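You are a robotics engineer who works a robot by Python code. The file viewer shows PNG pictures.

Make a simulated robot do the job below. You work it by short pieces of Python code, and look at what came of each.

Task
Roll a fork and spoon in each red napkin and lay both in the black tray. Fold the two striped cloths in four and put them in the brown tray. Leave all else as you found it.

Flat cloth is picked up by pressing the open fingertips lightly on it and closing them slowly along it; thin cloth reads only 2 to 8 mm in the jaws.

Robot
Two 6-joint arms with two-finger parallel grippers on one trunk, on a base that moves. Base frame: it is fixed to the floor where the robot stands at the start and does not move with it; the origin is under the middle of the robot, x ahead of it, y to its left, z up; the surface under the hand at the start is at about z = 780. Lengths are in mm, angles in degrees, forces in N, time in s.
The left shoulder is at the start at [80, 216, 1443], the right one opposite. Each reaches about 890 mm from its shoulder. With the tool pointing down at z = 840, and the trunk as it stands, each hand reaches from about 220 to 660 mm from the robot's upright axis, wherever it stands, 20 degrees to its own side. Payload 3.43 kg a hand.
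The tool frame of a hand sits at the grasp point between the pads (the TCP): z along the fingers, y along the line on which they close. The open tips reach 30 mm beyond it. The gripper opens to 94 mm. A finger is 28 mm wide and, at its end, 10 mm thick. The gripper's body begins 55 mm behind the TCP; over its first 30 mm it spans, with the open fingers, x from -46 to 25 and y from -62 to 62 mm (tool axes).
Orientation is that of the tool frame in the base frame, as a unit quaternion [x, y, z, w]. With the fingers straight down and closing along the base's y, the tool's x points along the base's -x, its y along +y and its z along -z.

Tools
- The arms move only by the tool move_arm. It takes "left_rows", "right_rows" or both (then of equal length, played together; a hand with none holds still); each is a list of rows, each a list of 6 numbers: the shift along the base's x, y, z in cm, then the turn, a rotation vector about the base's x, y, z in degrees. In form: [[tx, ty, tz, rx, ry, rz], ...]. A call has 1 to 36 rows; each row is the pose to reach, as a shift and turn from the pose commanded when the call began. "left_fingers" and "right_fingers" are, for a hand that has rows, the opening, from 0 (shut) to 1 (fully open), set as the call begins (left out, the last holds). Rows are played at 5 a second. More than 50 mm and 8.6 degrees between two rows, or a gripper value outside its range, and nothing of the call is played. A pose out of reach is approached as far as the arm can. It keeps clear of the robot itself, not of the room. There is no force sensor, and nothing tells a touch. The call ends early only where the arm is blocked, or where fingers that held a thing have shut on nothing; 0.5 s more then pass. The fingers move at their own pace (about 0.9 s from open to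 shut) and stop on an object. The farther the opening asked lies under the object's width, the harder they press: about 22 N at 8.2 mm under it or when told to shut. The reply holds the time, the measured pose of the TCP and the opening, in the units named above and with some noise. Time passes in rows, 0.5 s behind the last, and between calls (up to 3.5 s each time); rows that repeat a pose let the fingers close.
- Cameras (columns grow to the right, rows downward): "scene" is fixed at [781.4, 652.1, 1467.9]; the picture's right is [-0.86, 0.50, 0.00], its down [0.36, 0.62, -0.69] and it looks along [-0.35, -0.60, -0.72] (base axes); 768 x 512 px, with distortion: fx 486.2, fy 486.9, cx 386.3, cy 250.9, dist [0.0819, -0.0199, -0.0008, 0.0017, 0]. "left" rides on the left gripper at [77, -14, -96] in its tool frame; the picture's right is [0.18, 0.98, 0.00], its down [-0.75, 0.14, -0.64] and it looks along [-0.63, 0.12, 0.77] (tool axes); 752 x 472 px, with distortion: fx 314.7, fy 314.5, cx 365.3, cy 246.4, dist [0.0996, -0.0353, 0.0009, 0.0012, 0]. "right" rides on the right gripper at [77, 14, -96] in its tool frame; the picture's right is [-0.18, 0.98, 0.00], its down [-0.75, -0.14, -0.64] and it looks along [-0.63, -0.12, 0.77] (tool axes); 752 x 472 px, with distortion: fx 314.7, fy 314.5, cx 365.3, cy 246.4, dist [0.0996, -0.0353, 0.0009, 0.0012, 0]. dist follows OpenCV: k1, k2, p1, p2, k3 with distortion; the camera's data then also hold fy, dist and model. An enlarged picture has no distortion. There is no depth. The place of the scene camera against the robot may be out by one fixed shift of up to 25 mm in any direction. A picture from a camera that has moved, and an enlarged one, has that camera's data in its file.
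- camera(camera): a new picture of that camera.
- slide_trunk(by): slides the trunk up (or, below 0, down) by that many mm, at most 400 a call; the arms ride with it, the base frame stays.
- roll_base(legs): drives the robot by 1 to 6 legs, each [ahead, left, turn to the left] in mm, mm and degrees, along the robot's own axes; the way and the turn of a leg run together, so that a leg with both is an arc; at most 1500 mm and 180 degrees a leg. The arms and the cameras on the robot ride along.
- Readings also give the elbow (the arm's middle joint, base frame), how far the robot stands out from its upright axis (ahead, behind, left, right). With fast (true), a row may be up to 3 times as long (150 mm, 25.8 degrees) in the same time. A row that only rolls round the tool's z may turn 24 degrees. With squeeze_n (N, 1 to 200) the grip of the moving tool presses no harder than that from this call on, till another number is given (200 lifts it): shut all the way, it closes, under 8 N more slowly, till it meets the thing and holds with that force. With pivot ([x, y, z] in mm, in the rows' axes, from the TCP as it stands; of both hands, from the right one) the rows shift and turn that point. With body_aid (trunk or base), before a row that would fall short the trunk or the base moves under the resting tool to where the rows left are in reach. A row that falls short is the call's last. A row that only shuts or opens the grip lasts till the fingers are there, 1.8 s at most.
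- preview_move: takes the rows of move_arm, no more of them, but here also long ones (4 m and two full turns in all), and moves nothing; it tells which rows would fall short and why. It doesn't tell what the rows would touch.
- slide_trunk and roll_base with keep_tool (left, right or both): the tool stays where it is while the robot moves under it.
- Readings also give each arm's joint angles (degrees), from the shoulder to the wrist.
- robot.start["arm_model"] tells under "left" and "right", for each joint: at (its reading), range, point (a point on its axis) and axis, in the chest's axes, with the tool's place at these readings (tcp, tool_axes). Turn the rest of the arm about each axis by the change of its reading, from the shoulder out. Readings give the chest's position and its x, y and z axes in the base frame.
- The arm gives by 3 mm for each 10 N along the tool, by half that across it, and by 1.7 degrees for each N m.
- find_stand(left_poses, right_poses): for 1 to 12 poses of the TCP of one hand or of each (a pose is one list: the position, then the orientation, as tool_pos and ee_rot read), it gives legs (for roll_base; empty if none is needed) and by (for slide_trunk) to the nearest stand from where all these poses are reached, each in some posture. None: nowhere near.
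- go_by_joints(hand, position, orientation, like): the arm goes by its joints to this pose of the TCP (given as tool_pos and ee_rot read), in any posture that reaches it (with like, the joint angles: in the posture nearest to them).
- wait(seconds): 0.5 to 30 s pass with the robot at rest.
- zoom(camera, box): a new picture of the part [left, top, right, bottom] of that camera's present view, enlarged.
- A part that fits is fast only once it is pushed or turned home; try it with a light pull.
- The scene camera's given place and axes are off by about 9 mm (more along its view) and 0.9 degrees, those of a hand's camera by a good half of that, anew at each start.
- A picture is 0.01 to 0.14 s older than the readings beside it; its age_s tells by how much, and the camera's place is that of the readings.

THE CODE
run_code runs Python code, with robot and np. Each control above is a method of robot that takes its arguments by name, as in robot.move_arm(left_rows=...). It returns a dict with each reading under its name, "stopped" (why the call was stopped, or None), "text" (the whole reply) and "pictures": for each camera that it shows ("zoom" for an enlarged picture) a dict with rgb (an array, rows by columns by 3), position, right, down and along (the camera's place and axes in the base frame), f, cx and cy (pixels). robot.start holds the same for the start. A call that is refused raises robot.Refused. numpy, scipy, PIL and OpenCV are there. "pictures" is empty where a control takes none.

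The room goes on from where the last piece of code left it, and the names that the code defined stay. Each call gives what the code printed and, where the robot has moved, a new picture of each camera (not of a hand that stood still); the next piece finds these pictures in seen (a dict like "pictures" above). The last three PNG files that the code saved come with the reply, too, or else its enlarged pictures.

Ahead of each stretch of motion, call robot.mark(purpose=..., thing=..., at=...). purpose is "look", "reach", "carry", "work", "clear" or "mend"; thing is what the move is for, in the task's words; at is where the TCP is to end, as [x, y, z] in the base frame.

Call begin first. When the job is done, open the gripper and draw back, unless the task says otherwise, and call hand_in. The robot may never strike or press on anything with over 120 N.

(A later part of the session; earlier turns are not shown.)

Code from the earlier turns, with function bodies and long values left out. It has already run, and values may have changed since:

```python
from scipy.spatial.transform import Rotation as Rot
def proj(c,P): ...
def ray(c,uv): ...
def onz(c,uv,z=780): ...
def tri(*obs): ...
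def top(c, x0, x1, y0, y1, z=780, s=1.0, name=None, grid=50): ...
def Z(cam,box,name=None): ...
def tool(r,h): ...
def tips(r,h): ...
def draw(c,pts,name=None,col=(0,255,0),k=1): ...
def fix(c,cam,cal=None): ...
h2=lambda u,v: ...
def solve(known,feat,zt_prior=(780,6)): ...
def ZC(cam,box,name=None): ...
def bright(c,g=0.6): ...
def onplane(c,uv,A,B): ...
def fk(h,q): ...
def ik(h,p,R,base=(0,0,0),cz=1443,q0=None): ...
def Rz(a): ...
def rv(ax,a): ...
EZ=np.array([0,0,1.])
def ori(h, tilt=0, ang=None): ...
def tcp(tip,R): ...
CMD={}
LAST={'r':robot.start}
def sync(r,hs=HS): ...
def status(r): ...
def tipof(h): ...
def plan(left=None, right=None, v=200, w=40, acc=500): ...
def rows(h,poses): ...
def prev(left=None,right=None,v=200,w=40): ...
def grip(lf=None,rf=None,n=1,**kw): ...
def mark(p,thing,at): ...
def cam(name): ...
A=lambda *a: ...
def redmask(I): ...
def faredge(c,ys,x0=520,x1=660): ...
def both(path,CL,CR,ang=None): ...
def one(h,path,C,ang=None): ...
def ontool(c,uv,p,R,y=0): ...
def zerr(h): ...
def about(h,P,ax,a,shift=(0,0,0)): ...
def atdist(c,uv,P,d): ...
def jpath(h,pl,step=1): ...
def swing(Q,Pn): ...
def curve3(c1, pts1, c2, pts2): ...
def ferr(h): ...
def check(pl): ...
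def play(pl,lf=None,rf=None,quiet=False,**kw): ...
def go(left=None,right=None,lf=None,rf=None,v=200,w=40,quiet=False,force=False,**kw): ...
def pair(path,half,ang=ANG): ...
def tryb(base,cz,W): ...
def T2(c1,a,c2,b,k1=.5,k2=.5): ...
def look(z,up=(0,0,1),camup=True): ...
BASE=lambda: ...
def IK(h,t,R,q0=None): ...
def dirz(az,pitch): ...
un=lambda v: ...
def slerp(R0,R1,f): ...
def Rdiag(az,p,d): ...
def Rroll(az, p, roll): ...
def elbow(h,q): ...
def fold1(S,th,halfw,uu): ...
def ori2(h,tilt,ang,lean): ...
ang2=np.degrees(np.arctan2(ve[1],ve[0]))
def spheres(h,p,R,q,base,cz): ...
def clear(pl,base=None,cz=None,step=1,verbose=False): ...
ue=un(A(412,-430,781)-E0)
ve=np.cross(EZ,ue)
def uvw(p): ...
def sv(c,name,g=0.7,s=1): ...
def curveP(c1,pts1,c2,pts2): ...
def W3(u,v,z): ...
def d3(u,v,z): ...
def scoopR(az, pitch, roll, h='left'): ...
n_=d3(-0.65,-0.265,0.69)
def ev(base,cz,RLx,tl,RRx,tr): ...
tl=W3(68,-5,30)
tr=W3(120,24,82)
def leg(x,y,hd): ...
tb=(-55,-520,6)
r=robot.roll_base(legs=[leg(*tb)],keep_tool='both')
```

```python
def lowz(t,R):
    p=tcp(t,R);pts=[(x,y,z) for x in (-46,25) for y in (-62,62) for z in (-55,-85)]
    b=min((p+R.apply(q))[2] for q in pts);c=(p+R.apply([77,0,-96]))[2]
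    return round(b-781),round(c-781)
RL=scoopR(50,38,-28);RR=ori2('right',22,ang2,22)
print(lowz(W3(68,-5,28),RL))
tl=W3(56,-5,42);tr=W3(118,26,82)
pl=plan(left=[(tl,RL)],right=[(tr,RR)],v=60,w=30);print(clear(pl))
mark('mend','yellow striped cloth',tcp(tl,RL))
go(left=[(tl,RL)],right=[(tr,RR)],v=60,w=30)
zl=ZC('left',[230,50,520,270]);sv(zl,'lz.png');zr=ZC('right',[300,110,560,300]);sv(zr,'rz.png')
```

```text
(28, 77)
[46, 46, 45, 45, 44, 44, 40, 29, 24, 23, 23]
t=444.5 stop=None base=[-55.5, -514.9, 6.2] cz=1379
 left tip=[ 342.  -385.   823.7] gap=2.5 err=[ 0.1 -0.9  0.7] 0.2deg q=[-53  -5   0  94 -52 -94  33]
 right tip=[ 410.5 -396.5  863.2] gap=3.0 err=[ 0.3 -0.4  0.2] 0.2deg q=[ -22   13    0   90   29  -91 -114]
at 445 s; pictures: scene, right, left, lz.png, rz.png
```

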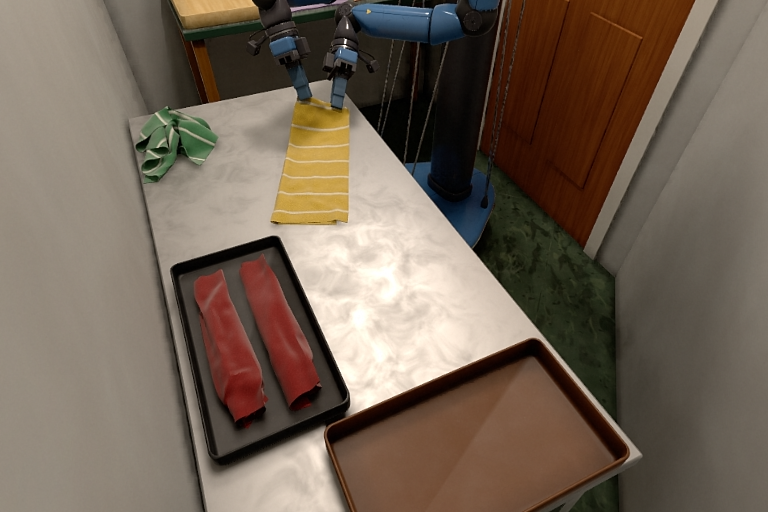

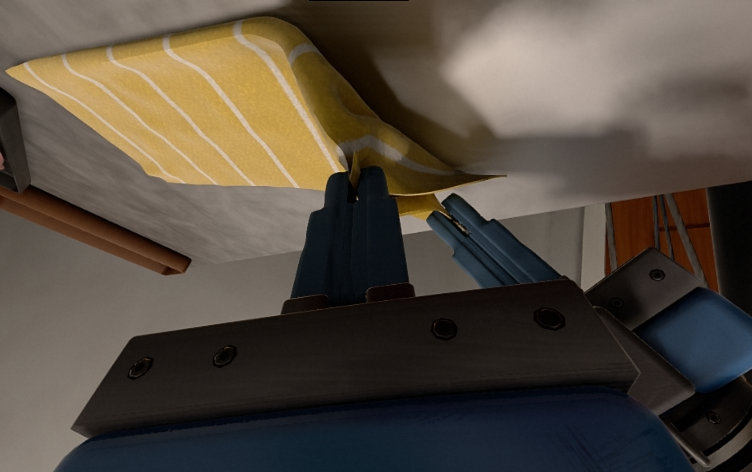

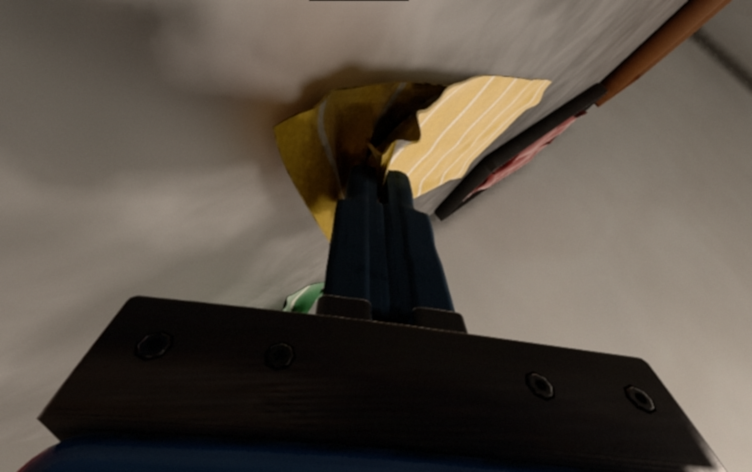

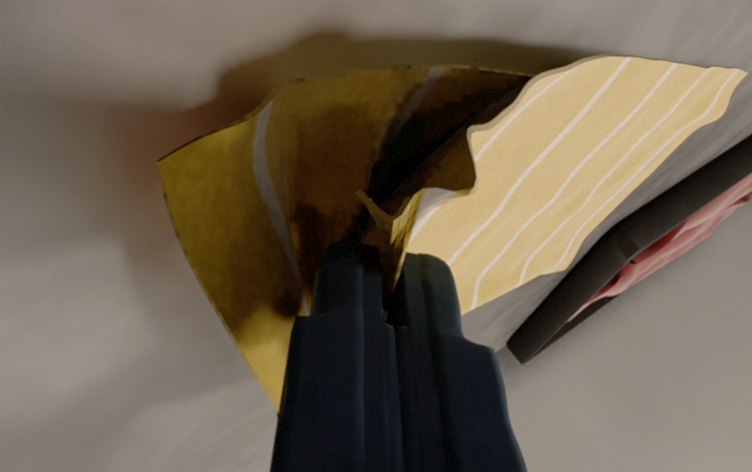

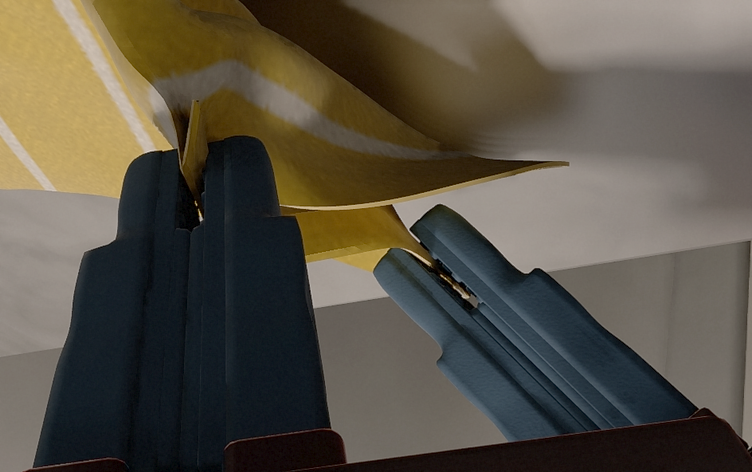

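```python
p0,R0=CMD['left'];ax=R0.as_matrix().T
print([np.round([a@ue,a@ve,a[2]],2) for a in ax])
X_,Y_,Z_=ax
if Y_[2]<0: Y_=-Y_
seq=[(0,0,0),(0,3,0),(0,6,-2),(0,8,-10),(-2,8,-20),(-5,4,-27),(-9,-3,-28),(-12,-8,-26),(-13,-9,-25)]
pl={'left':[(p0+x*X_+y*Y_+z*Z_,R0) for x,y,z in seq]};print(clear(pl))
mark('reach','yellow striped cloth',pl['left'][-1][0])
play(pl,lf=48)
zl=ZC('left',[230,50,520,270]);sv(zl,'lz.png');zr=ZC('right',[340,120,600,310]);sv(zr,'rz.png')
```

```text
[array([-0.9 , -0.24, -0.37]), array([-0.44,  0.57,  0.7 ]), array([ 0.05,  0.79, -0.62])]
[23, 23, 22, 17, 11, 3, -2, -3, -2, -2]
STOPPED ['left hand out of reach, approached as far as the arm can: row 7 (row 7: the arm would meet the other arm; short by 5.0 mm and 0.0 degrees)']
t=447.0 stop=None base=[-55.5, -514.9, 6.2] cz=1379
 left tip=[ 333.6 -402.4  843.5] gap=47.5 err=[0. 0. 0.] 0.0deg q=[-56  -4   0  96 -52 -98  32]
 right tip=[ 410.6 -396.5  863.2] gap=3.0 err=[0. 0. 0.] 0.0deg q=[ -22   13    0   90   29  -91 -114]
Traceback (most recent call last):
  File "code204", line 8, in <module>
    play(pl,lf=48)
    ~~~~^^^^^^^^^^
  File "code65", line 17, in play
    print('STOPPED',[l for l in r['text'].split('\n') if 'short by' in l or 'stopped' in l]);sync(r);status(r);raise RuntimeError('stopped')
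                                                                                                               ^^^^^^^^^^^^^^^^^^^^^^^^^^^^^
RuntimeError: stopped
at 447 s; pictures: scene, left
```

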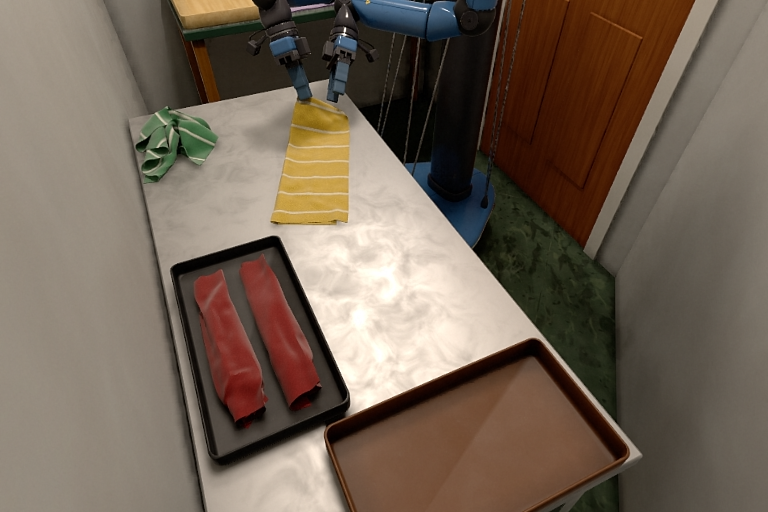

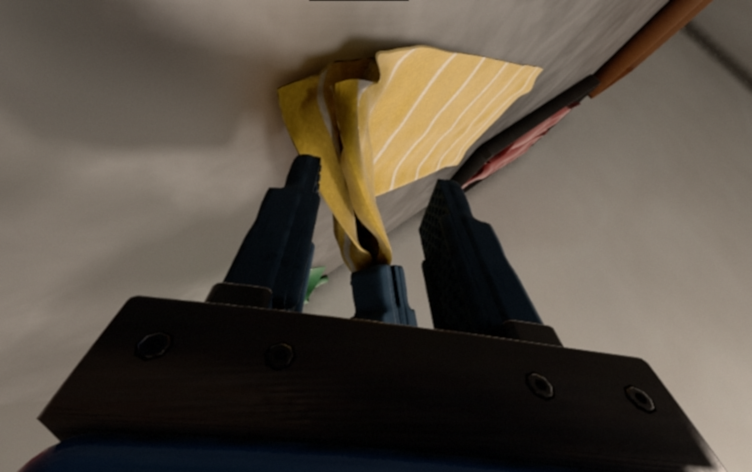

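```python
zl=ZC('left',[230,30,520,290]);sv(zl,'lz.png');zr=ZC('right',[340,120,600,310]);sv(zr,'rz.png');sv(ZC('scene',[270,70,390,150]),'sz.png',0.9)
```

```text
at 447 s; pictures: lz.png, rz.png, sz.png
```

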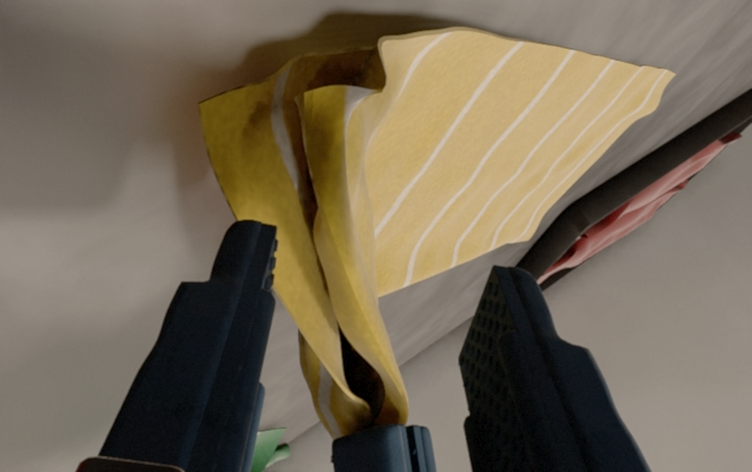

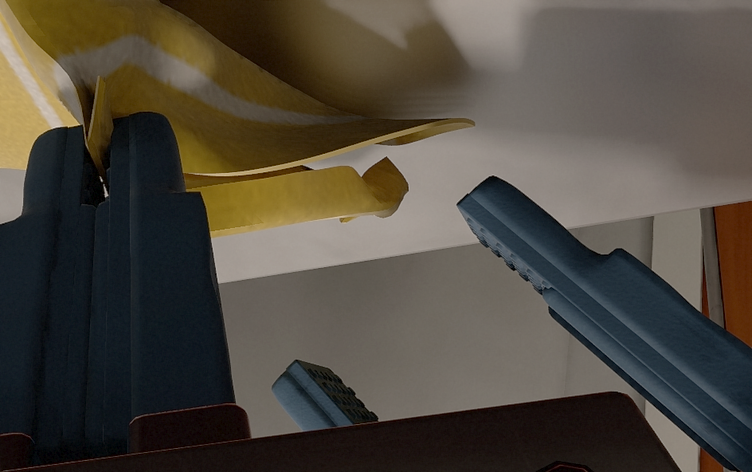

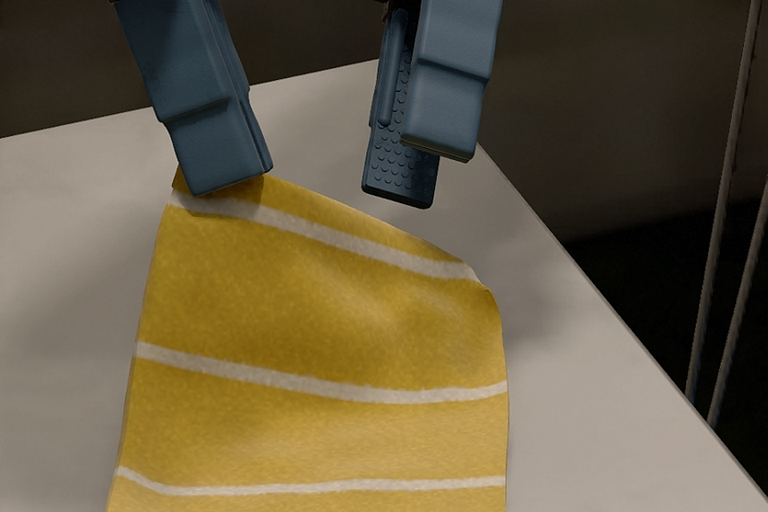

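```python
print('bottom')
BE=curveP(zl,[(199,103),(210,160),(235,215),(275,295),(305,340),(335,380)],zr,[(473,123),(440,122),(400,131),(350,147),(300,162),(250,172),(185,176)])
for p,e in BE: print(uvw(p),e)
print('top')
TE=curveP(zl,[(298,98),(303,150),(315,210),(320,265),(340,330),(370,365)],zr,[(385,158),(365,175),(345,166),(300,170),(250,180),(190,190)])
for p,e in TE: print(uvw(p),e)
for az,pi,ro in ((50,38,-28),(45,35,-28),(42,33,-28),(45,30,-28)):
  for tr_,lr in ((22,22),(28,30),(35,30),(30,38)):
    R=scoopR(az,pi,ro)
    print(az,pi,tr_,lr,ev(BASE(),1379,R,W3(72,-25,52),ori2('right',tr_,ang2,lr),W3(118,26,82))[0],*ev(BASE(),1379,R,W3(72,5,32),ori2('right',tr_,ang2,lr),W3(118,26,82)),lowz(W3(72,5,32),R))
```

```text
bottom
[ 56.6 -36.    2.9] 0.2
[ 65.5 -33.7  11.1] 0.0
[ 74.7 -26.5  20.1] 0.1
[ 88.1 -15.6  37.2] 0.1
[96.  -6.4 49.5] 0.1
[104.1   4.5  62. ] 0.0
top
[ 45.8 -14.9   9.9] 0.0
[ 54.1 -14.   18.4] 0.1
[ 63.5 -11.7  29.9] 0.0
[76.2 -5.7 38.1] 0.0
[90.3  3.3 52.4] 0.1
[97.9 16.4 64. ] 0.1
50 38 22 22 1 23 [-51, -2, 0, 88, -52, -91, 34] 0 [-22, 13, 0, 89, 29, -91, -115] 0 [286. -53.] (32, 81)
50 38 28 30 8 30 [-51, -2, 0, 88, -52, -91, 34] 0 [-18, 13, 0, 86, 39, -89, -123] 0 [286. -53.] (32, 81)
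50 38 35 30 6 30 [-51, -2, 0, 88, -52, -91, 34] 0 [-16, 10, 0, 87, 43, -84, -129] 0 [286. -53.] (32, 81)
50 38 30 38 14 33 [-51, -2, 0, 88, -52, -91, 34] 0 [-15, 15, 0, 78, 47, -91, -129] 0 [286. -53.] (32, 81)
45 35 22 22 14 34 [-52, -5, 0, 89, -55, -87, 33] 0 [-22, 13, 0, 89, 29, -91, -115] 0 [268. -45.] (26, 75)
45 35 28 30 21 34 [-52, -5, 0, 89, -55, -87, 33] 0 [-18, 13, 0, 86, 39, -89, -123] 0 [268. -45.] (26, 75)
45 35 35 30 23 33 [-52, -5, 0, 89, -55, -87, 33] 0 [-16, 10, 0, 87, 43, -84, -129] 0 [268. -45.] (26, 75)
45 35 30 38 30 34 [-52, -5, 0, 89, -55, -87, 33] 0 [-15, 15, 0, 78, 47, -91, -129] 0 [268. -45.] (26, 75)
42 33 22 22 24 34 [-53, -6, 0, 89, -57, -85, 33] 0 [-22, 13, 0, 89, 29, -91, -115] 0 [258. -39.] (23, 70)
42 33 28 30 32 34 [-53, -6, 0, 89, -57, -85, 33] 0 [-18, 13, 0, 86, 39, -89, -123] 0 [258. -39.] (23, 70)
42 33 35 30 33 34 [-53, -6, 0, 89, -57, -85, 33] 0 [-16, 10, 0, 87, 43, -84, -129] 0 [258. -39.] (23, 70)
42 33 30 38 39 34 [-53, -6, 0, 89, -57, -85, 33] 0 [-15, 15, 0, 78, 47, -91, -129] 0 [258. -39.] (23, 70)
45 30 22 22 23 34 [-54, -4, 0, 85, -60, -88, 37] 0 [-22, 13, 0, 89, 29, -91, -115] 0 [259. -52.] (17, 64)
45 30 28 30 29 34 [-54, -4, 0, 85, -60, -88, 37] 0 [-18, 13, 0, 86, 39, -89, -123] 0 [259. -52.] (17, 64)
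45 30 35 30 29 34 [-54, -4, 0, 85, -60, -88, 37] 0 [-16, 10, 0, 87, 43, -84, -129] 0 [259. -52.] (17, 64)
45 30 30 38 37 35 [-54, -4, 0, 85, -60, -88, 37] 0 [-15, 15, 0, 78, 47, -91, -129] 0 [259. -52.] (17, 64)
at 447 s; pictures: none, as the robot has not moved
```

```python
RL=scoopR(45,32,-33);RR=ori2('right',28,ang2,27)
X_,Y_,Z_=RL.as_matrix().T
if Y_[2]<0: Y_=-Y_
tl=W3(84,-50,26)+24*Y_;tr=W3(118,26,97)
print(uvw(tl),lowz(tl,RL))
pl=plan(left=[(tl,RL)],right=[(tr,RR)],v=60,w=30);c=clear(pl);print(c,check(pl)[0])
mark('reach','yellow striped cloth',tcp(tl,RL))
if min(c[2:])>=4:
    go(left=[(tl,RL)],right=[(tr,RR)],v=60,w=30)
    zl=ZC('left',[230,50,520,310]);sv(zl,'lz.png');zr=ZC('right',[340,120,600,310]);sv(zr,'rz.png')
```

```text
[ 72.6 -37.6  43.1] (32, 74)
[3, 8, 18, 25, 27, 27] True
t=448.7 stop=None base=[-55.5, -514.9, 6.2] cz=1379
 left tip=[ 335.8 -419.3  825.2] gap=47.5 err=[0.2 0.7 1.3] 0.5deg q=[-60  -3   0  88 -57 -95  42]
 right tip=[ 409.7 -396.9  877.9] gap=3.0 err=[-0.3 -0.6 -0.1] 0.4deg q=[ -19   12    0   91   36  -91 -119]
at 449 s; pictures: scene, right, left, lz.png, rz.png
```

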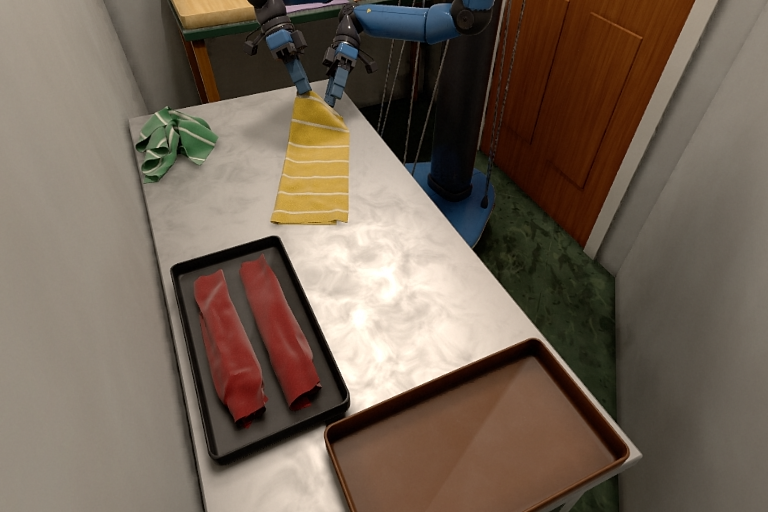

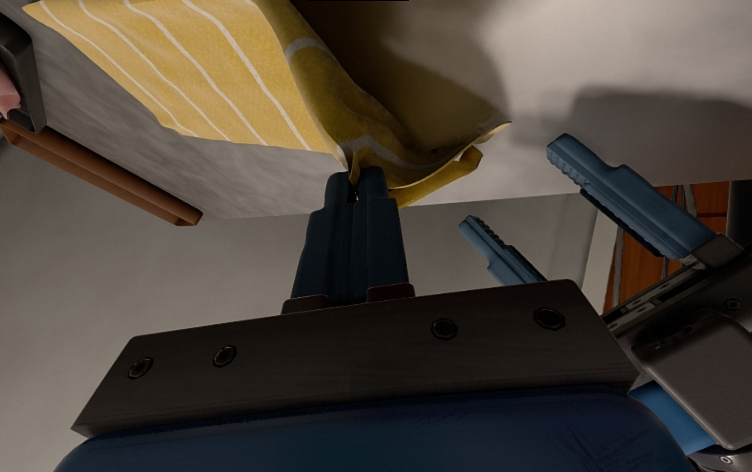

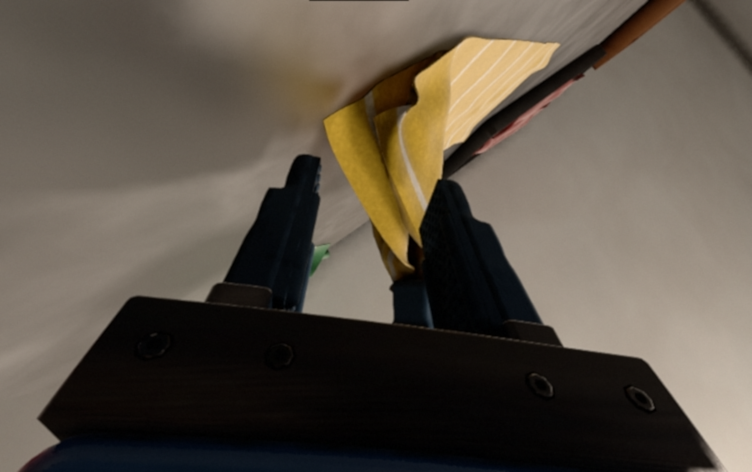

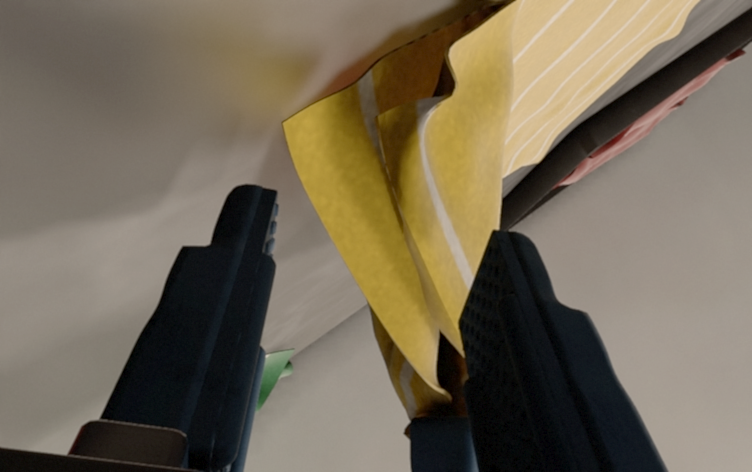

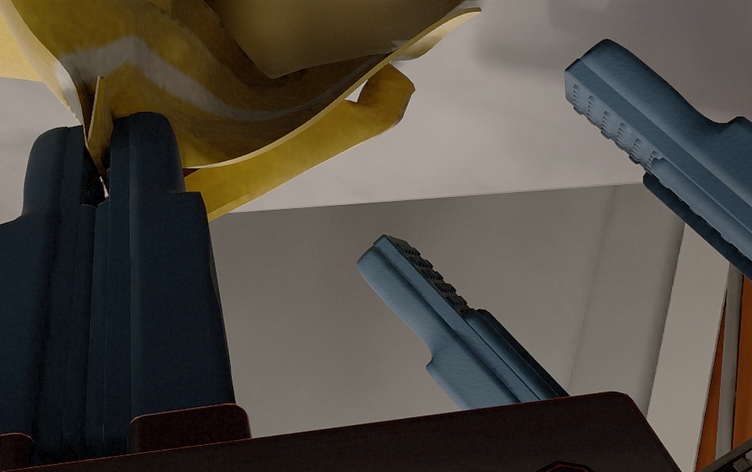

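```python
tp=tipof('left')
def loc(p): d=np.array(p)-tp;return np.round([d@X_,d@Y_,d@Z_],1)
print('bottom')
BE=curveP(zl,[(283,122),(297,170),(320,220),(348,272),(375,312),(405,355)],zr,[(480,10),(455,14),(420,37),(385,60),(340,100),(290,137),(240,158),(185,167)])
for p,e in BE: print(uvw(p),loc(p),e)
print('top')
TE=curveP(zl,[(378,116),(384,165),(398,215),(418,270),(440,325)],zr,[(392,63),(368,80),(355,100),(300,135),(240,160),(190,178)])
for p,e in TE: print(uvw(p),loc(p),e)
print(loc(tipof('right')),np.round([X_[2],Y_[2],Z_[2]],2))
```

```text
bottom
[ 73.9 -24.7  -0.7] [ 16.9 -25.1  34.1] 0.4
[ 81.7 -21.4   8.5] [  5.4 -20.5  33. ] 0.1
[ 88.8 -16.2  20.9] [ -7.4 -12.3  31.7] 0.0
[ 95.7 -10.5  36. ] [-21.4  -2.   29.3] 0.1
[100.   -5.4  49.8] [-32.3   8.4  26.8] 0.2
[105.1   1.2  66.1] [-45.4  21.   24.3] 0.0
top
[60.4 -6.2 10.6] [20.5 -1.1 42. ] 0.0
[68.4 -4.9 20.5] [ 8.7  2.9 38.9] 0.1
[75.1 -3.2 32.9] [-3.2  9.4 34.5] 0.0
[83.2  1.7 48.3] [-18.1  19.   31.4] 0.1
[93.   9.5 65.3] [-35.8  30.5  30.2] 0.1
[-74.9  49.7  30.3] [-0.46  0.71 -0.53]
at 449 s; pictures: none, as the robot has not moved
```

```python
def axes(R):
    X,Y,Z=R.as_matrix().T
    return X,(Y if Y[2]>0 else -Y),Z
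RL2=scoopR(45,31,-53);X2,Y2,Z2=axes(RL2)
mid=W3(90,-5,42);tf=mid+26*Z2
def loc2(p,t=None): d=np.array(p)-(tf if t is None else t);return np.round([d@X2,d@Y2,d@Z2],1)
for p,e in BE: print('b',loc2(p))
for p,e in TE: print('t',loc2(p))
print('R',loc2(tipof('right')))
Wd=44
print('lowest',min((tf+x*X2+y*Y2)[2] for x in (-14,14) for y in (-Wd/2-10,Wd/2+10))-781,lowz(tf,RL2),uvw(tf))
pl=plan(left=[(tf-40*Z2-4*EZ,RL2),(tf,RL2)],v=50,w=30);print(clear(pl),check(pl)[0],IK('left',tf,RL2))
```

```text
b [ 46.1 -18.4 -22.7]
b [ 33.6 -18.  -23.7]
b [ 18.8 -14.7 -24.7]
b [  2.1  -9.7 -26.8]
b [-11.8  -3.6 -29.1]
b [-28.4   3.7 -31.3]
t [ 41.3   5.3 -14.5]
t [ 28.8   5.1 -17.5]
t [ 15.4   7.1 -21.7]
t [ -2.   11.1 -24.4]
t [-22.5  15.9 -25.4]
R [-65.9  20.6 -24.6]
lowest 2.5177135454982817 (23, 41) [93.2 17.1 28.6]
[27, 26, 26, 26, 27, 29, 30, 30, 31, 31, 31, 31] True (array([-51,  -1,   0,  82, -59, -85,  60]), 0.0)
at 449 s; pictures: scene
```

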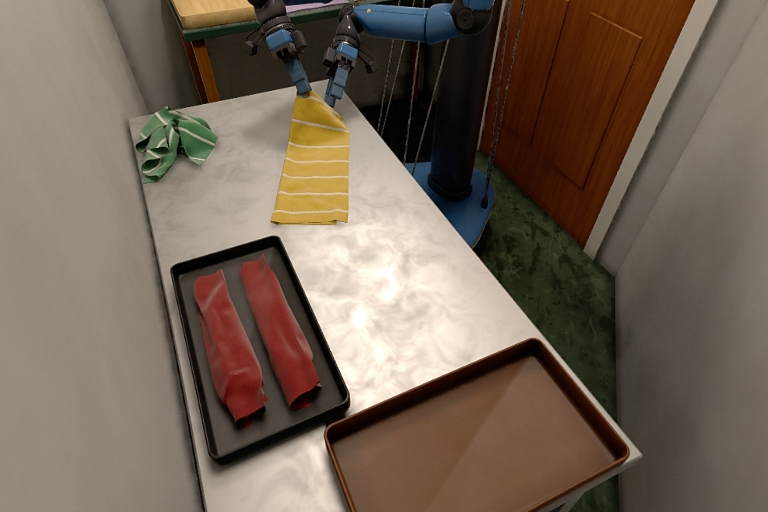

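```python
tf=mid+26*Z2+9*Y2+2*X2*0
RL=RL2
mark('reach','yellow striped cloth',tcp(tf,RL))
go(left=[(tf-45*Z2-5*EZ,RL),(tf-22*Z2-2*EZ,RL),(tf,RL)],v=[70,50,45],w=35,lf=60)
zl=ZC('left',[230,50,520,310]);sv(zl,'lz.png');zr=ZC('right',[300,90,560,280]);sv(zr,'rz.png')
```

```text
t=451.5 stop=None base=[-55.5, -514.9, 6.2] cz=1379
 left tip=[ 382.3 -379.7  815.1] gap=59.5 err=[0.8 1.9 1.3] 0.9deg q=[-50  -3   0  86 -58 -85  58]
 right tip=[ 409.8 -396.8  877.9] gap=3.0 err=[-0.2 -0.5 -0.1] 0.4deg q=[ -19   12    0   91   36  -91 -119]
at 451 s; pictures: scene, left, lz.png, rz.png
```

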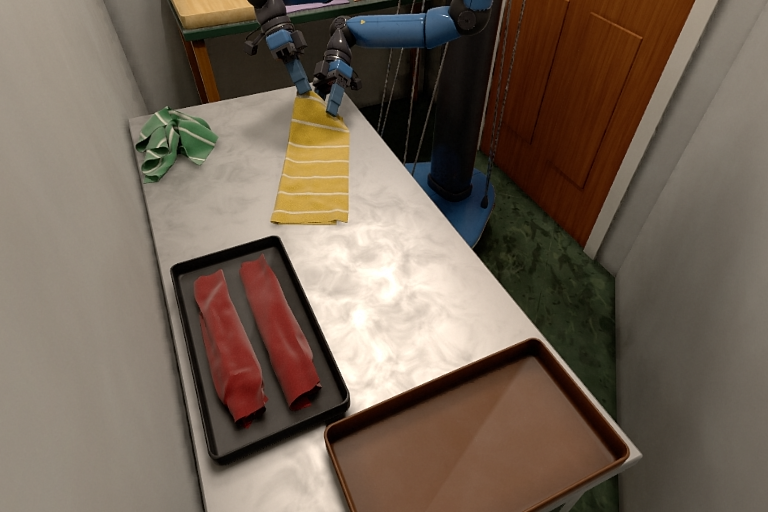

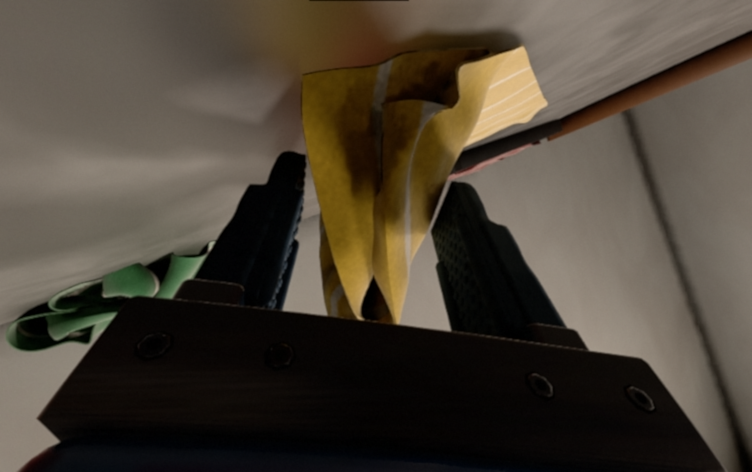

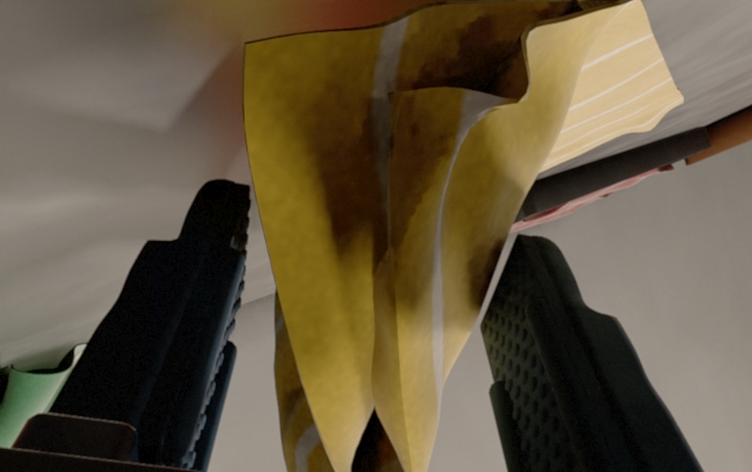

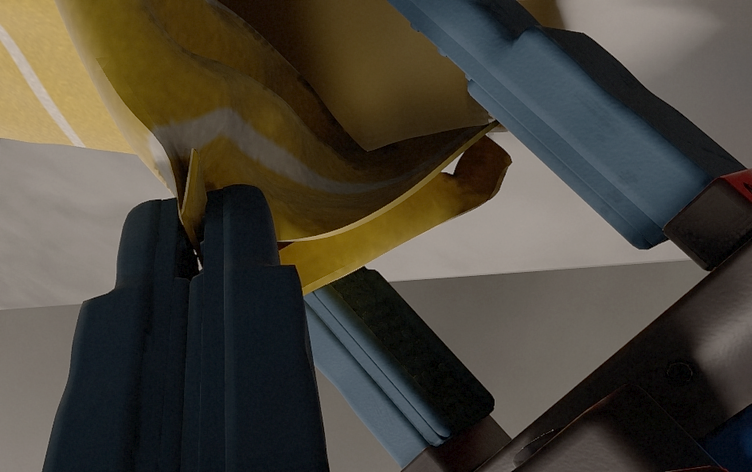

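```python
mark('work','yellow striped cloth',CMD['left'][0])
grip(lf=0)
zl=ZC('left',[230,50,520,310]);sv(zl,'lz.png');zr=ZC('right',[300,90,560,280]);sv(zr,'rz.png')
```

```text
t=453.2 stop=None base=[-55.5, -514.9, 6.2] cz=1379
 left tip=[ 382.1 -379.7  815.2] gap=7.9 err=[0.5 1.9 1.2] 0.6deg q=[-50  -3   0  85 -59 -85  58]
 right tip=[ 409.7 -396.8  877.7] gap=3.0 err=[-0.3 -0.5 -0.3] 0.4deg q=[ -19   12    0   91   36  -91 -119]
at 453 s; pictures: scene, left, lz.png, rz.png
```

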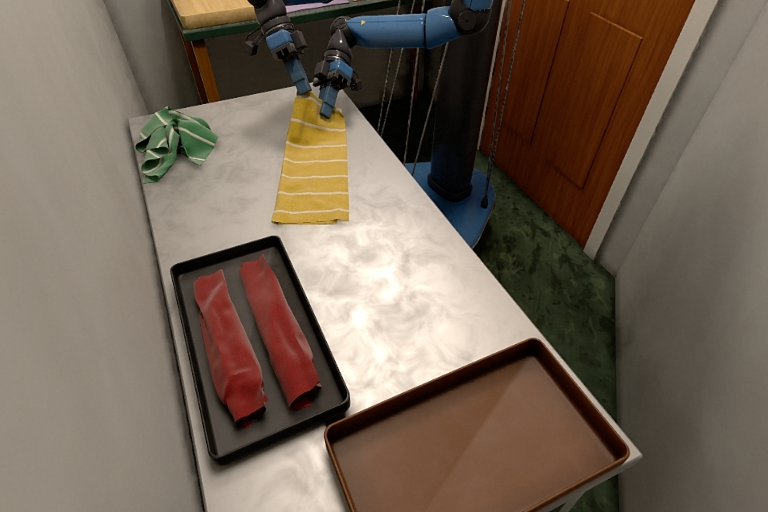

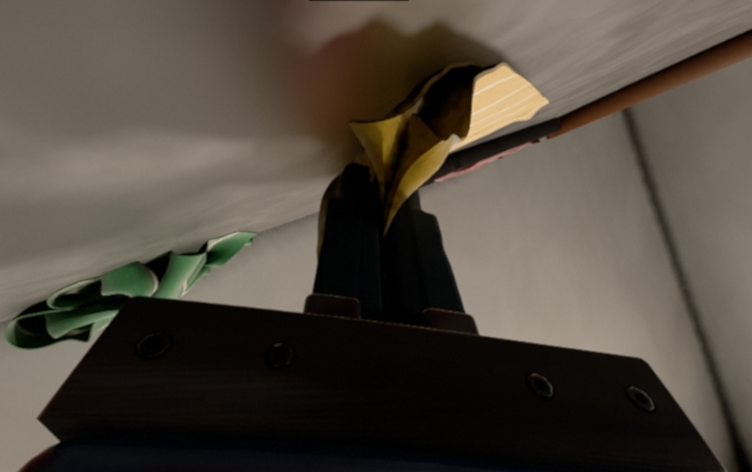

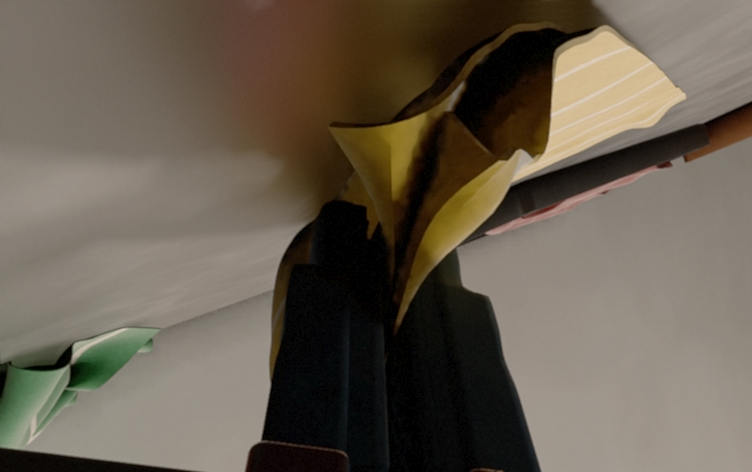

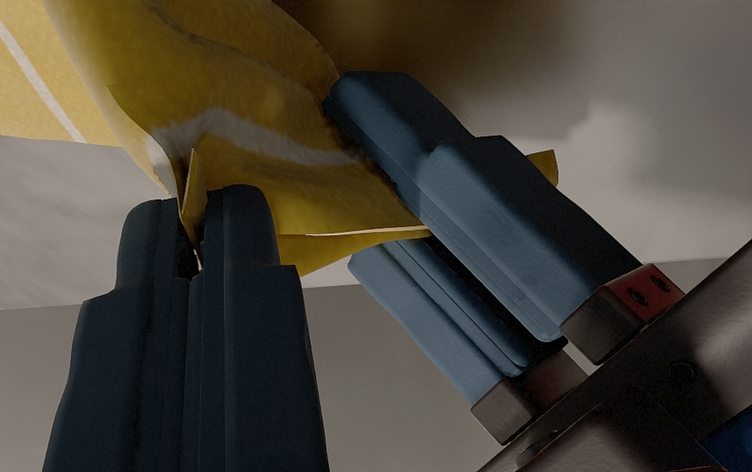

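```python
SEP=68;LL=10;LR=22;DL=6
def duo(m,ang,tilt,sep=None,ll=None,lr=None,dl=None):
    sep=SEP if sep is None else sep;ll=LL if ll is None else ll;lr=LR if lr is None else lr;dl=DL if dl is None else dl
    v_=Rz(ang).apply([0,1,0]);z_=ori('left',tilt,ang).apply([0,0,1]);m=np.array(m,float)
    return (m+sep/2*v_+dl*z_,ori2('left',tilt,ang,ll)),(m-sep/2*v_,ori2('right',tilt,ang,lr))
def duos(path,**k):
    d=[duo(*p,**k) for p in path];return dict(left=[x[0] for x in d],right=[x[1] for x in d])
def evd(base,cz,m,ang,tilt,**k):
    (a,Ra),(b,Rb)=duo(m,ang,tilt,**k);return ev(base,cz,Ra,a,Rb,b)[:5]
print([l for l in LAST['r']['text'].split('\n') if 'stands out' in l or 'ahead' in l])
W=duos([(W3(86,70,205),46,42),(W3(80,150,335),32,55),(A(500,-260,1228),18,68)])
W['left'].insert(0,(W3(62,36,92),slerp(RL,ori2('left',45,50,10),0.7)));W['right'].insert(0,(W3(122,36,120),ori2('right',35,50,24)))
pl=plan(**W,v=[90,150,170,170],w=35);print(clear(pl,step=2,verbose=True),check(pl)[0])
for base in [(100,110,27),(130,150,30),(130,150,45),(160,180,35),(160,180,20)]:
  print(base)
  for m,t in [((520,468,1190),60),((745,452,960),50),((620,460,930),40),((535,467,800),30),((400,478,815),25)]:
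    print('  ',m,*evd(base,1379,m,-4.5,t))
```

```text
['stands out: [560.0, 400.0, 350.0, 360.0]']
0 30 [0, 0] [-50  -3   0  85 -59 -85  58] [ -19   11    0   91   36  -90 -120]
2 31 [0, 0] [-49  -6   0  91 -57 -84  44] [ -19   11    0   92   36  -89 -120]
4 29 [0, 0] [-47  -9   0 101 -53 -83  25] [ -19    9    0   95   36  -87 -119]
6 28 [0, 0] [-43 -12   0 111 -47 -84   5] [ -19    8    0   98   36  -84 -118]
8 29 [0, 0] [-36 -12   0 122 -40 -87 -17] [ -21    9    0  103   35  -85 -114]
10 27 [0, 0] [-29  -8   0 131 -34 -93 -36] [ -22   10    0  108   33  -85 -109]
12 29 [0, 0] [-22  -7   0 137 -30 -90 -50] [ -26   13    0  112   28  -82 -101]
14 27 [0, 0] [-13  -3   0 142 -23 -89 -64] [-30  17   0 114  21 -79 -93]
16 27 [0, 0] [ -6   3   0 144 -14 -89 -75] [-33  21   0 117  12 -78 -87]
18 27 [0, 0] [  0  10   0 144  -4 -89 -83] [-36  25   0 118   2 -76 -82]
20 27 [0, 0] [  2  14   0 143   1 -88 -86] [-37  27   0 118  -2 -75 -80]
20 27 [0, 0] [  2  14   0 143   1 -88 -86] [-37  27   0 118  -2 -75 -80]
[30, 31, 29, 28, 29, 27, 29, 27, 27, 27, 27, 27] True
(100, 110, 27)
   (520, 468, 1190) 27 [13, 18, 0, 132, 48, -101, -109] 0 [-56, 25, 0, 117, -52, -97, -45] 0
   (745, 452, 960) 27 [-5, 32, 0, 67, 34, -60, -128] 0 [-25, 23, 0, 81, -28, -57, -39] 0
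   (620, 460, 930) 27 [0, 17, 0, 90, 29, -78, -124] 0 [-36, 15, 0, 92, -26, -70, -30] 0
   (535, 467, 800) 27 [4, 9, 0, 81, 26, -73, -132] 0 [-43, 12, 0, 77, -23, -60, -15] 0
   (400, 478, 815) 27 [16, -5, 0, 102, 25, -88, -139] 0 [-59, 9, 0, 85, -24, -72, -1] 0
(130, 150, 30)
   (520, 468, 1190) 27 [7, 14, 0, 139, 45, -102, -106] 0 [-58, 20, 0, 128, -56, -102, -48] 0
   (745, 452, 960) 27 [-11, 27, 0, 76, 31, -62, -122] 0 [-22, 13, 0, 96, -26, -62, -41] 0
   (620, 460, 930) 27 [-7, 12, 0, 97, 27, -78, -120] 0 [-35, 6, 0, 105, -26, -74, -30] 0
   (535, 467, 800) 27 [-3, 4, 0, 88, 25, -73, -128] 0 [-43, 2, 0, 89, -24, -63, -13] 0
   (400, 478, 815) 27 [10, -11, 0, 108, 25, -86, -136] 0 [-61, 1, 0, 95, -26, -76, 3] 0
(130, 150, 45)
   (520, 468, 1190) 27 [-11, 20, 0, 128, 42, -97, -108] 0 [-48, 14, 0, 138, -62, -106, -50] 0
   (745, 452, 960) 27 [-27, 39, 0, 56, 34, -55, -128] 0 [-7, 4, 0, 107, -25, -64, -43] 0
   (620, 460, 930) 27 [-22, 22, 0, 83, 27, -74, -121] 0 [-21, -4, 0, 115, -27, -75, -29] 0
   (535, 467, 800) 27 [-19, 14, 0, 76, 25, -70, -128] 0 [-30, -7, 0, 99, -26, -65, -11] 0
   (400, 478, 815) 27 [-9, -2, 0, 100, 24, -85, -132] 0 [-52, -7, 0, 103, -28, -79, 8] 0
(160, 180, 35)
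   (520, 468, 1190) 27 [-1, 11, 0, 143, 43, -102, -104] 0 [-60, 15, 0, 137, -63, -107, -49] 0
   (745, 452, 960) 27 [-19, 24, 0, 81, 29, -62, -119] 0 [-18, 3, 0, 108, -26, -64, -42] 0
   (620, 460, 930) 27 [-14, 9, 0, 101, 26, -78, -117] 0 [-33, -3, 0, 115, -28, -76, -28] 0
   (535, 467, 800) 27 [-11, 0, 0, 92, 24, -72, -125] 0 [-42, -7, 0, 99, -26, -66, -9] 0
   (400, 478, 815) 27 [2, -15, 0, 112, 24, -85, -133] 0 [-64, -6, 0, 102, -28, -80, 10] 0
(160, 180, 20)
   (520, 468, 1190) 27 [23, 8, 0, 147, 55, -106, -105] 22 [-68, 20, 0, 128, -57, -102, -48] 0
   (745, 452, 960) 27 [-3, 14, 0, 95, 29, -67, -118] 0 [-32, 12, 0, 96, -26, -62, -41] 0
   (620, 460, 930) 27 [3, 0, 0, 112, 27, -81, -118] 0 [-45, 5, 0, 105, -26, -74, -30] 0
   (535, 467, 800) 27 [8, -9, 0, 102, 25, -74, -128] 0 [-53, 2, 0, 90, -24, -63, -13] 0
   (400, 478, 815) 27 [25, -23, 0, 118, 25, -86, -142] 0 [-72, 0, 0, 95, -26, -76, 3] 0
at 453 s; pictures: scene
```

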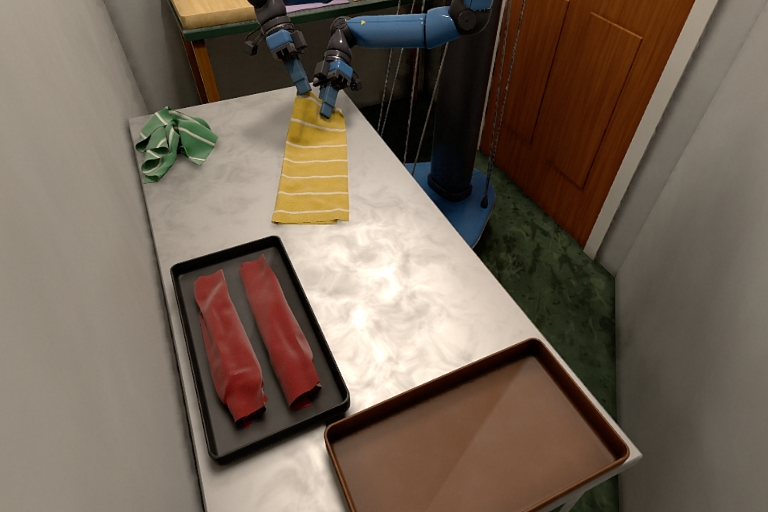

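```python
mark('carry','yellow striped cloth',tcp(*W['left'][-1]))
play(pl)
sv(cam('left'),'l.png',0.8,1);sv(ZC('scene',[200,0,560,240]),'sz.png',0.9)
```

```text
t=457.8 stop=None base=[-55.5, -514.9, 6.2] cz=1379
 left tip=[ 497.  -226.9 1225.6] gap=7.9 err=[ 2.3 -1.   0.1] 0.5deg q=[  1  14   0 143   0 -89 -86]
 right tip=[ 507.5 -289.1 1229.7] gap=3.0 err=[-2.6  2.7  1.6] 1.4deg q=[-37  27   0 118  -1 -75 -80]
at 458 s; pictures: scene, right, left, l.png, sz.png
```

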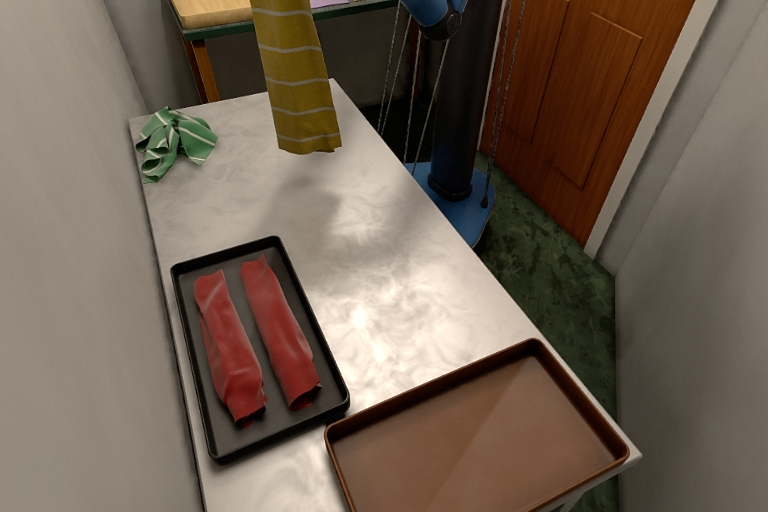

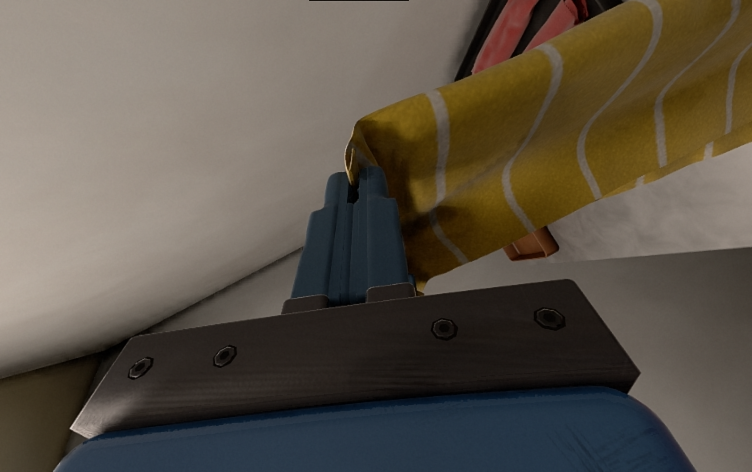

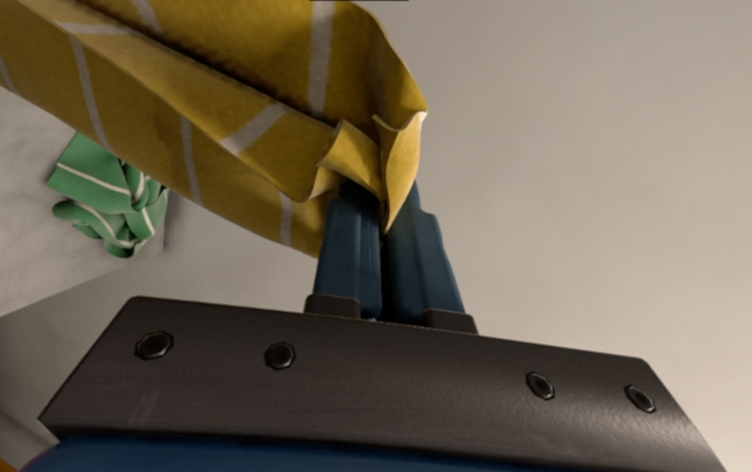

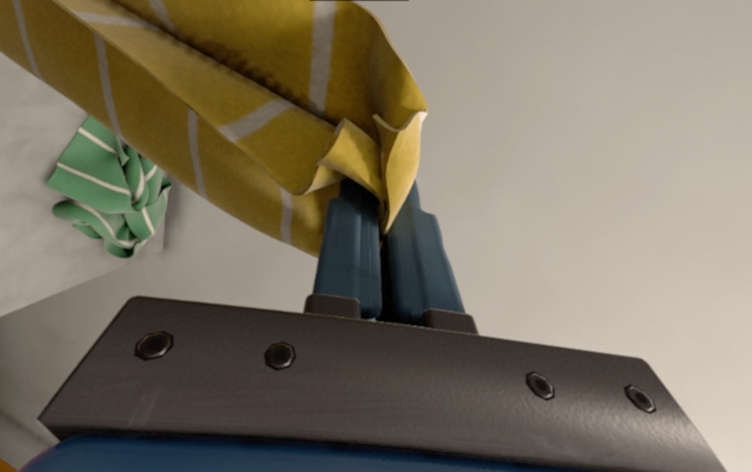

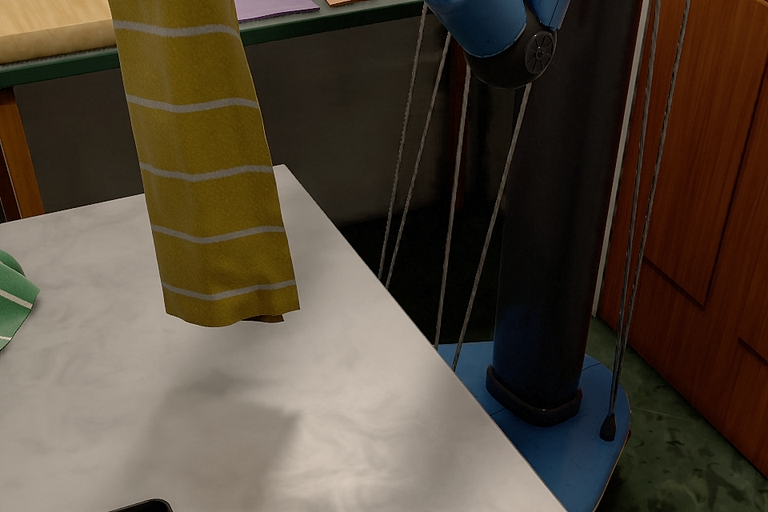

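```python
SEP=61;LL=9;LR=23;DL=5
tb=(90,80,27)
b=BASE();rel=Rz(-tb[2]).apply(A(497,470,0)-A(tb[0],tb[1],0));m=A(b[0],b[1],1228)+Rz(b[2]).apply(rel);an=-4.5-tb[2]+b[2]
print(m,an)
W=duos([(A(497,-265,1228),12,66),(m,an,60)])
pl=plan(**W,v=100,w=28);c=clear(pl,step=2,verbose=True);ok=check(pl)[0];print(ok)
if ok and min(c)>12:
    mark('carry','yellow striped cloth',(470,470,1240))
    play(pl)
    r=robot.roll_base(legs=[leg(*tb)]);sync(r);status(r)
    sv(cam('scene'),'s.png',0.9,1.75)
```

```text
[ 463.46576563 -294.84651991 1228.        ] -25.3
0 25 [0, 0] [  2  14   0 143   2 -89 -87] [-38  27   0 118  -3 -76 -79]
2 17 [0, 0] [  5  16   0 143  12 -93 -91] [-42  27   0 119 -14 -80 -72]
4 12 [0, 0] [ 10  18   0 141  25 -97 -96] [-48  28   0 119 -27 -84 -63]
6 12 [0, 0] [  14   21    0  138   37 -101 -100] [-52  30   0 117 -39 -90 -55]
8 17 [0, 0] [  17   23    0  134   48 -105 -104] [-56  32   0 114 -49 -96 -49]
10 20 [0, 0] [  18   25    0  132   52 -106 -106] [-58  33   0 112 -53 -99 -46]
10 20 [0, 0] [  18   25    0  132   52 -106 -106] [-58  33   0 112 -53 -99 -46]
False
at 461 s; pictures: scene
```

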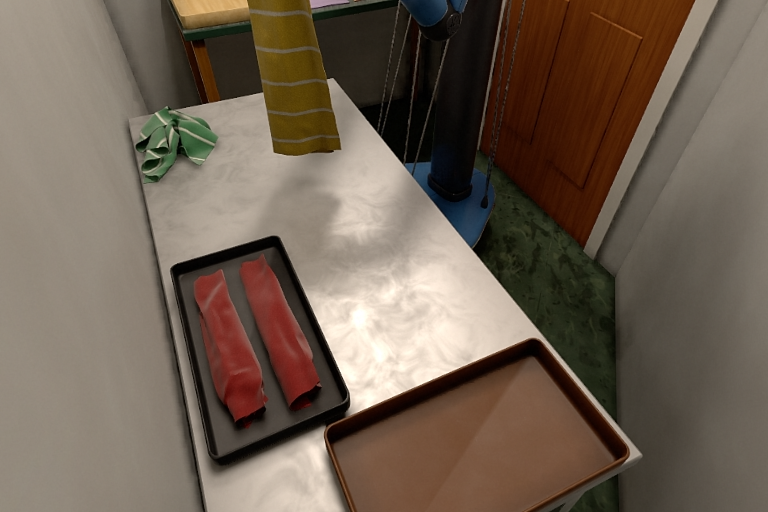

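```python
print(check(pl)[1][:700])
for ll,lr in ((9,23),(12,25),(14,27),(16,24)):
    W=duos([(A(497,-265,1228),12,66),(m,an,60)],ll=ll,lr=lr)
    pl=plan(**W,v=100,w=28);ok,t=check(pl);print(ll,lr,clear(pl,step=2),ok,[l for l in t.split('\n') if 'short' in l][:1])
```

```text
right hand would fall short: row 11 (row 11: the arm would meet the robot's body; short by 3.0 mm and 2.0 degrees; no clear posture reaches the last pose from here; it does with the base 0.0 mm ahead and 100.0 to the left; it does with the tool turned by [1.0, 15.0, 3.0] degrees about the base axes; with body_aid the robot looks for a place from which the rows are in reach)
9 23 [25, 17, 12, 12, 17, 20, 20] False ["right hand would fall short: row 11 (row 11: the arm would meet the robot's body; short by 3.0 mm and 2.0 degrees; no clear posture reaches the last pose from here; it does with the base 0.0 mm ahead and 100.0 to the left; it does with the tool turned by [1.0, 15.0, 3.0] degrees about the base axes; with body_aid the robot looks for a place from which the rows are in reach)"]
12 25 [27, 23, 18, 17, 20, 23, 23] True []
14 27 [28, 24, 20, 18, 21, 24, 24] True []
16 24 [28, 25, 21, 19, 20, 22, 24, 24] True []
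at 461 s; pictures: scene
```

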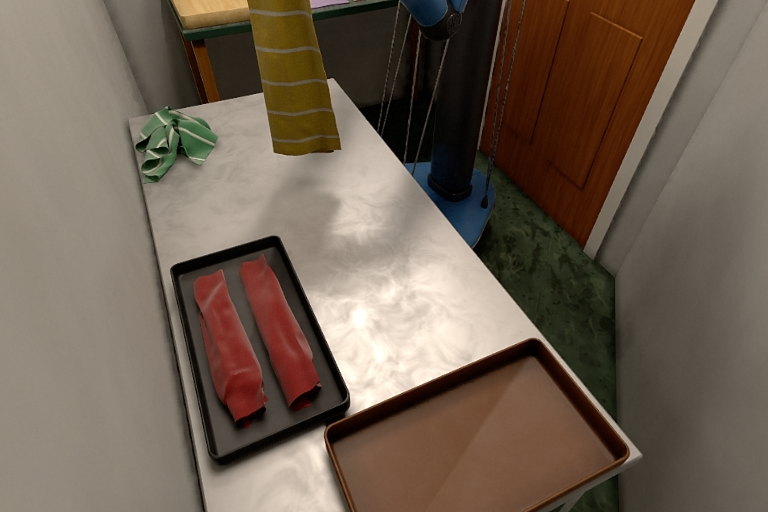

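```python
SEP=58;LL=11;LR=26;DL=5
m=m+A(8,0,0)
W=duos([(A(497,-265,1228),12,66),(m,an,59)])
pl=plan(**W,v=100,w=28);c=clear(pl,step=2);ok=check(pl)[0];print(c,ok)
if ok and min(c)>10:
    mark('carry','yellow striped cloth',(470,470,1240))
    play(pl)
    r=robot.roll_base(legs=[leg(*tb)]);sync(r);status(r)
    sv(cam('scene'),'s.png',0.9,1.75)
```

```text
[27, 19, 12, 11, 15, 20, 20] True
t=464.2 stop=None base=[-55.5, -514.9, 6.2] cz=1379
 left tip=[ 488.1 -269.9 1226.6] gap=7.9 err=[0.2 0.4 1.2] 0.4deg q=[  18   27    0  129   53 -107 -106]
 right tip=[ 458.4 -319.7 1228.3] gap=3.0 err=[-0.6  1.3  0.4] 0.5deg q=[-56  33   0 113 -49 -97 -47]
t=468.2 stop=None base=[84.1, 75.0, 27.7] cz=1379
 left tip=[ 499.4  503.4 1225.8] gap=7.9 err=[0. 0. 0.] 0.0deg q=[  18   27    0  129   53 -107 -106]
 right tip=[ 490.2  446.2 1228. ] gap=2.9 err=[0. 0. 0.] 0.0deg q=[-56  33   0 113 -49 -97 -46]
at 468 s; pictures: scene, right, left, s.png
```

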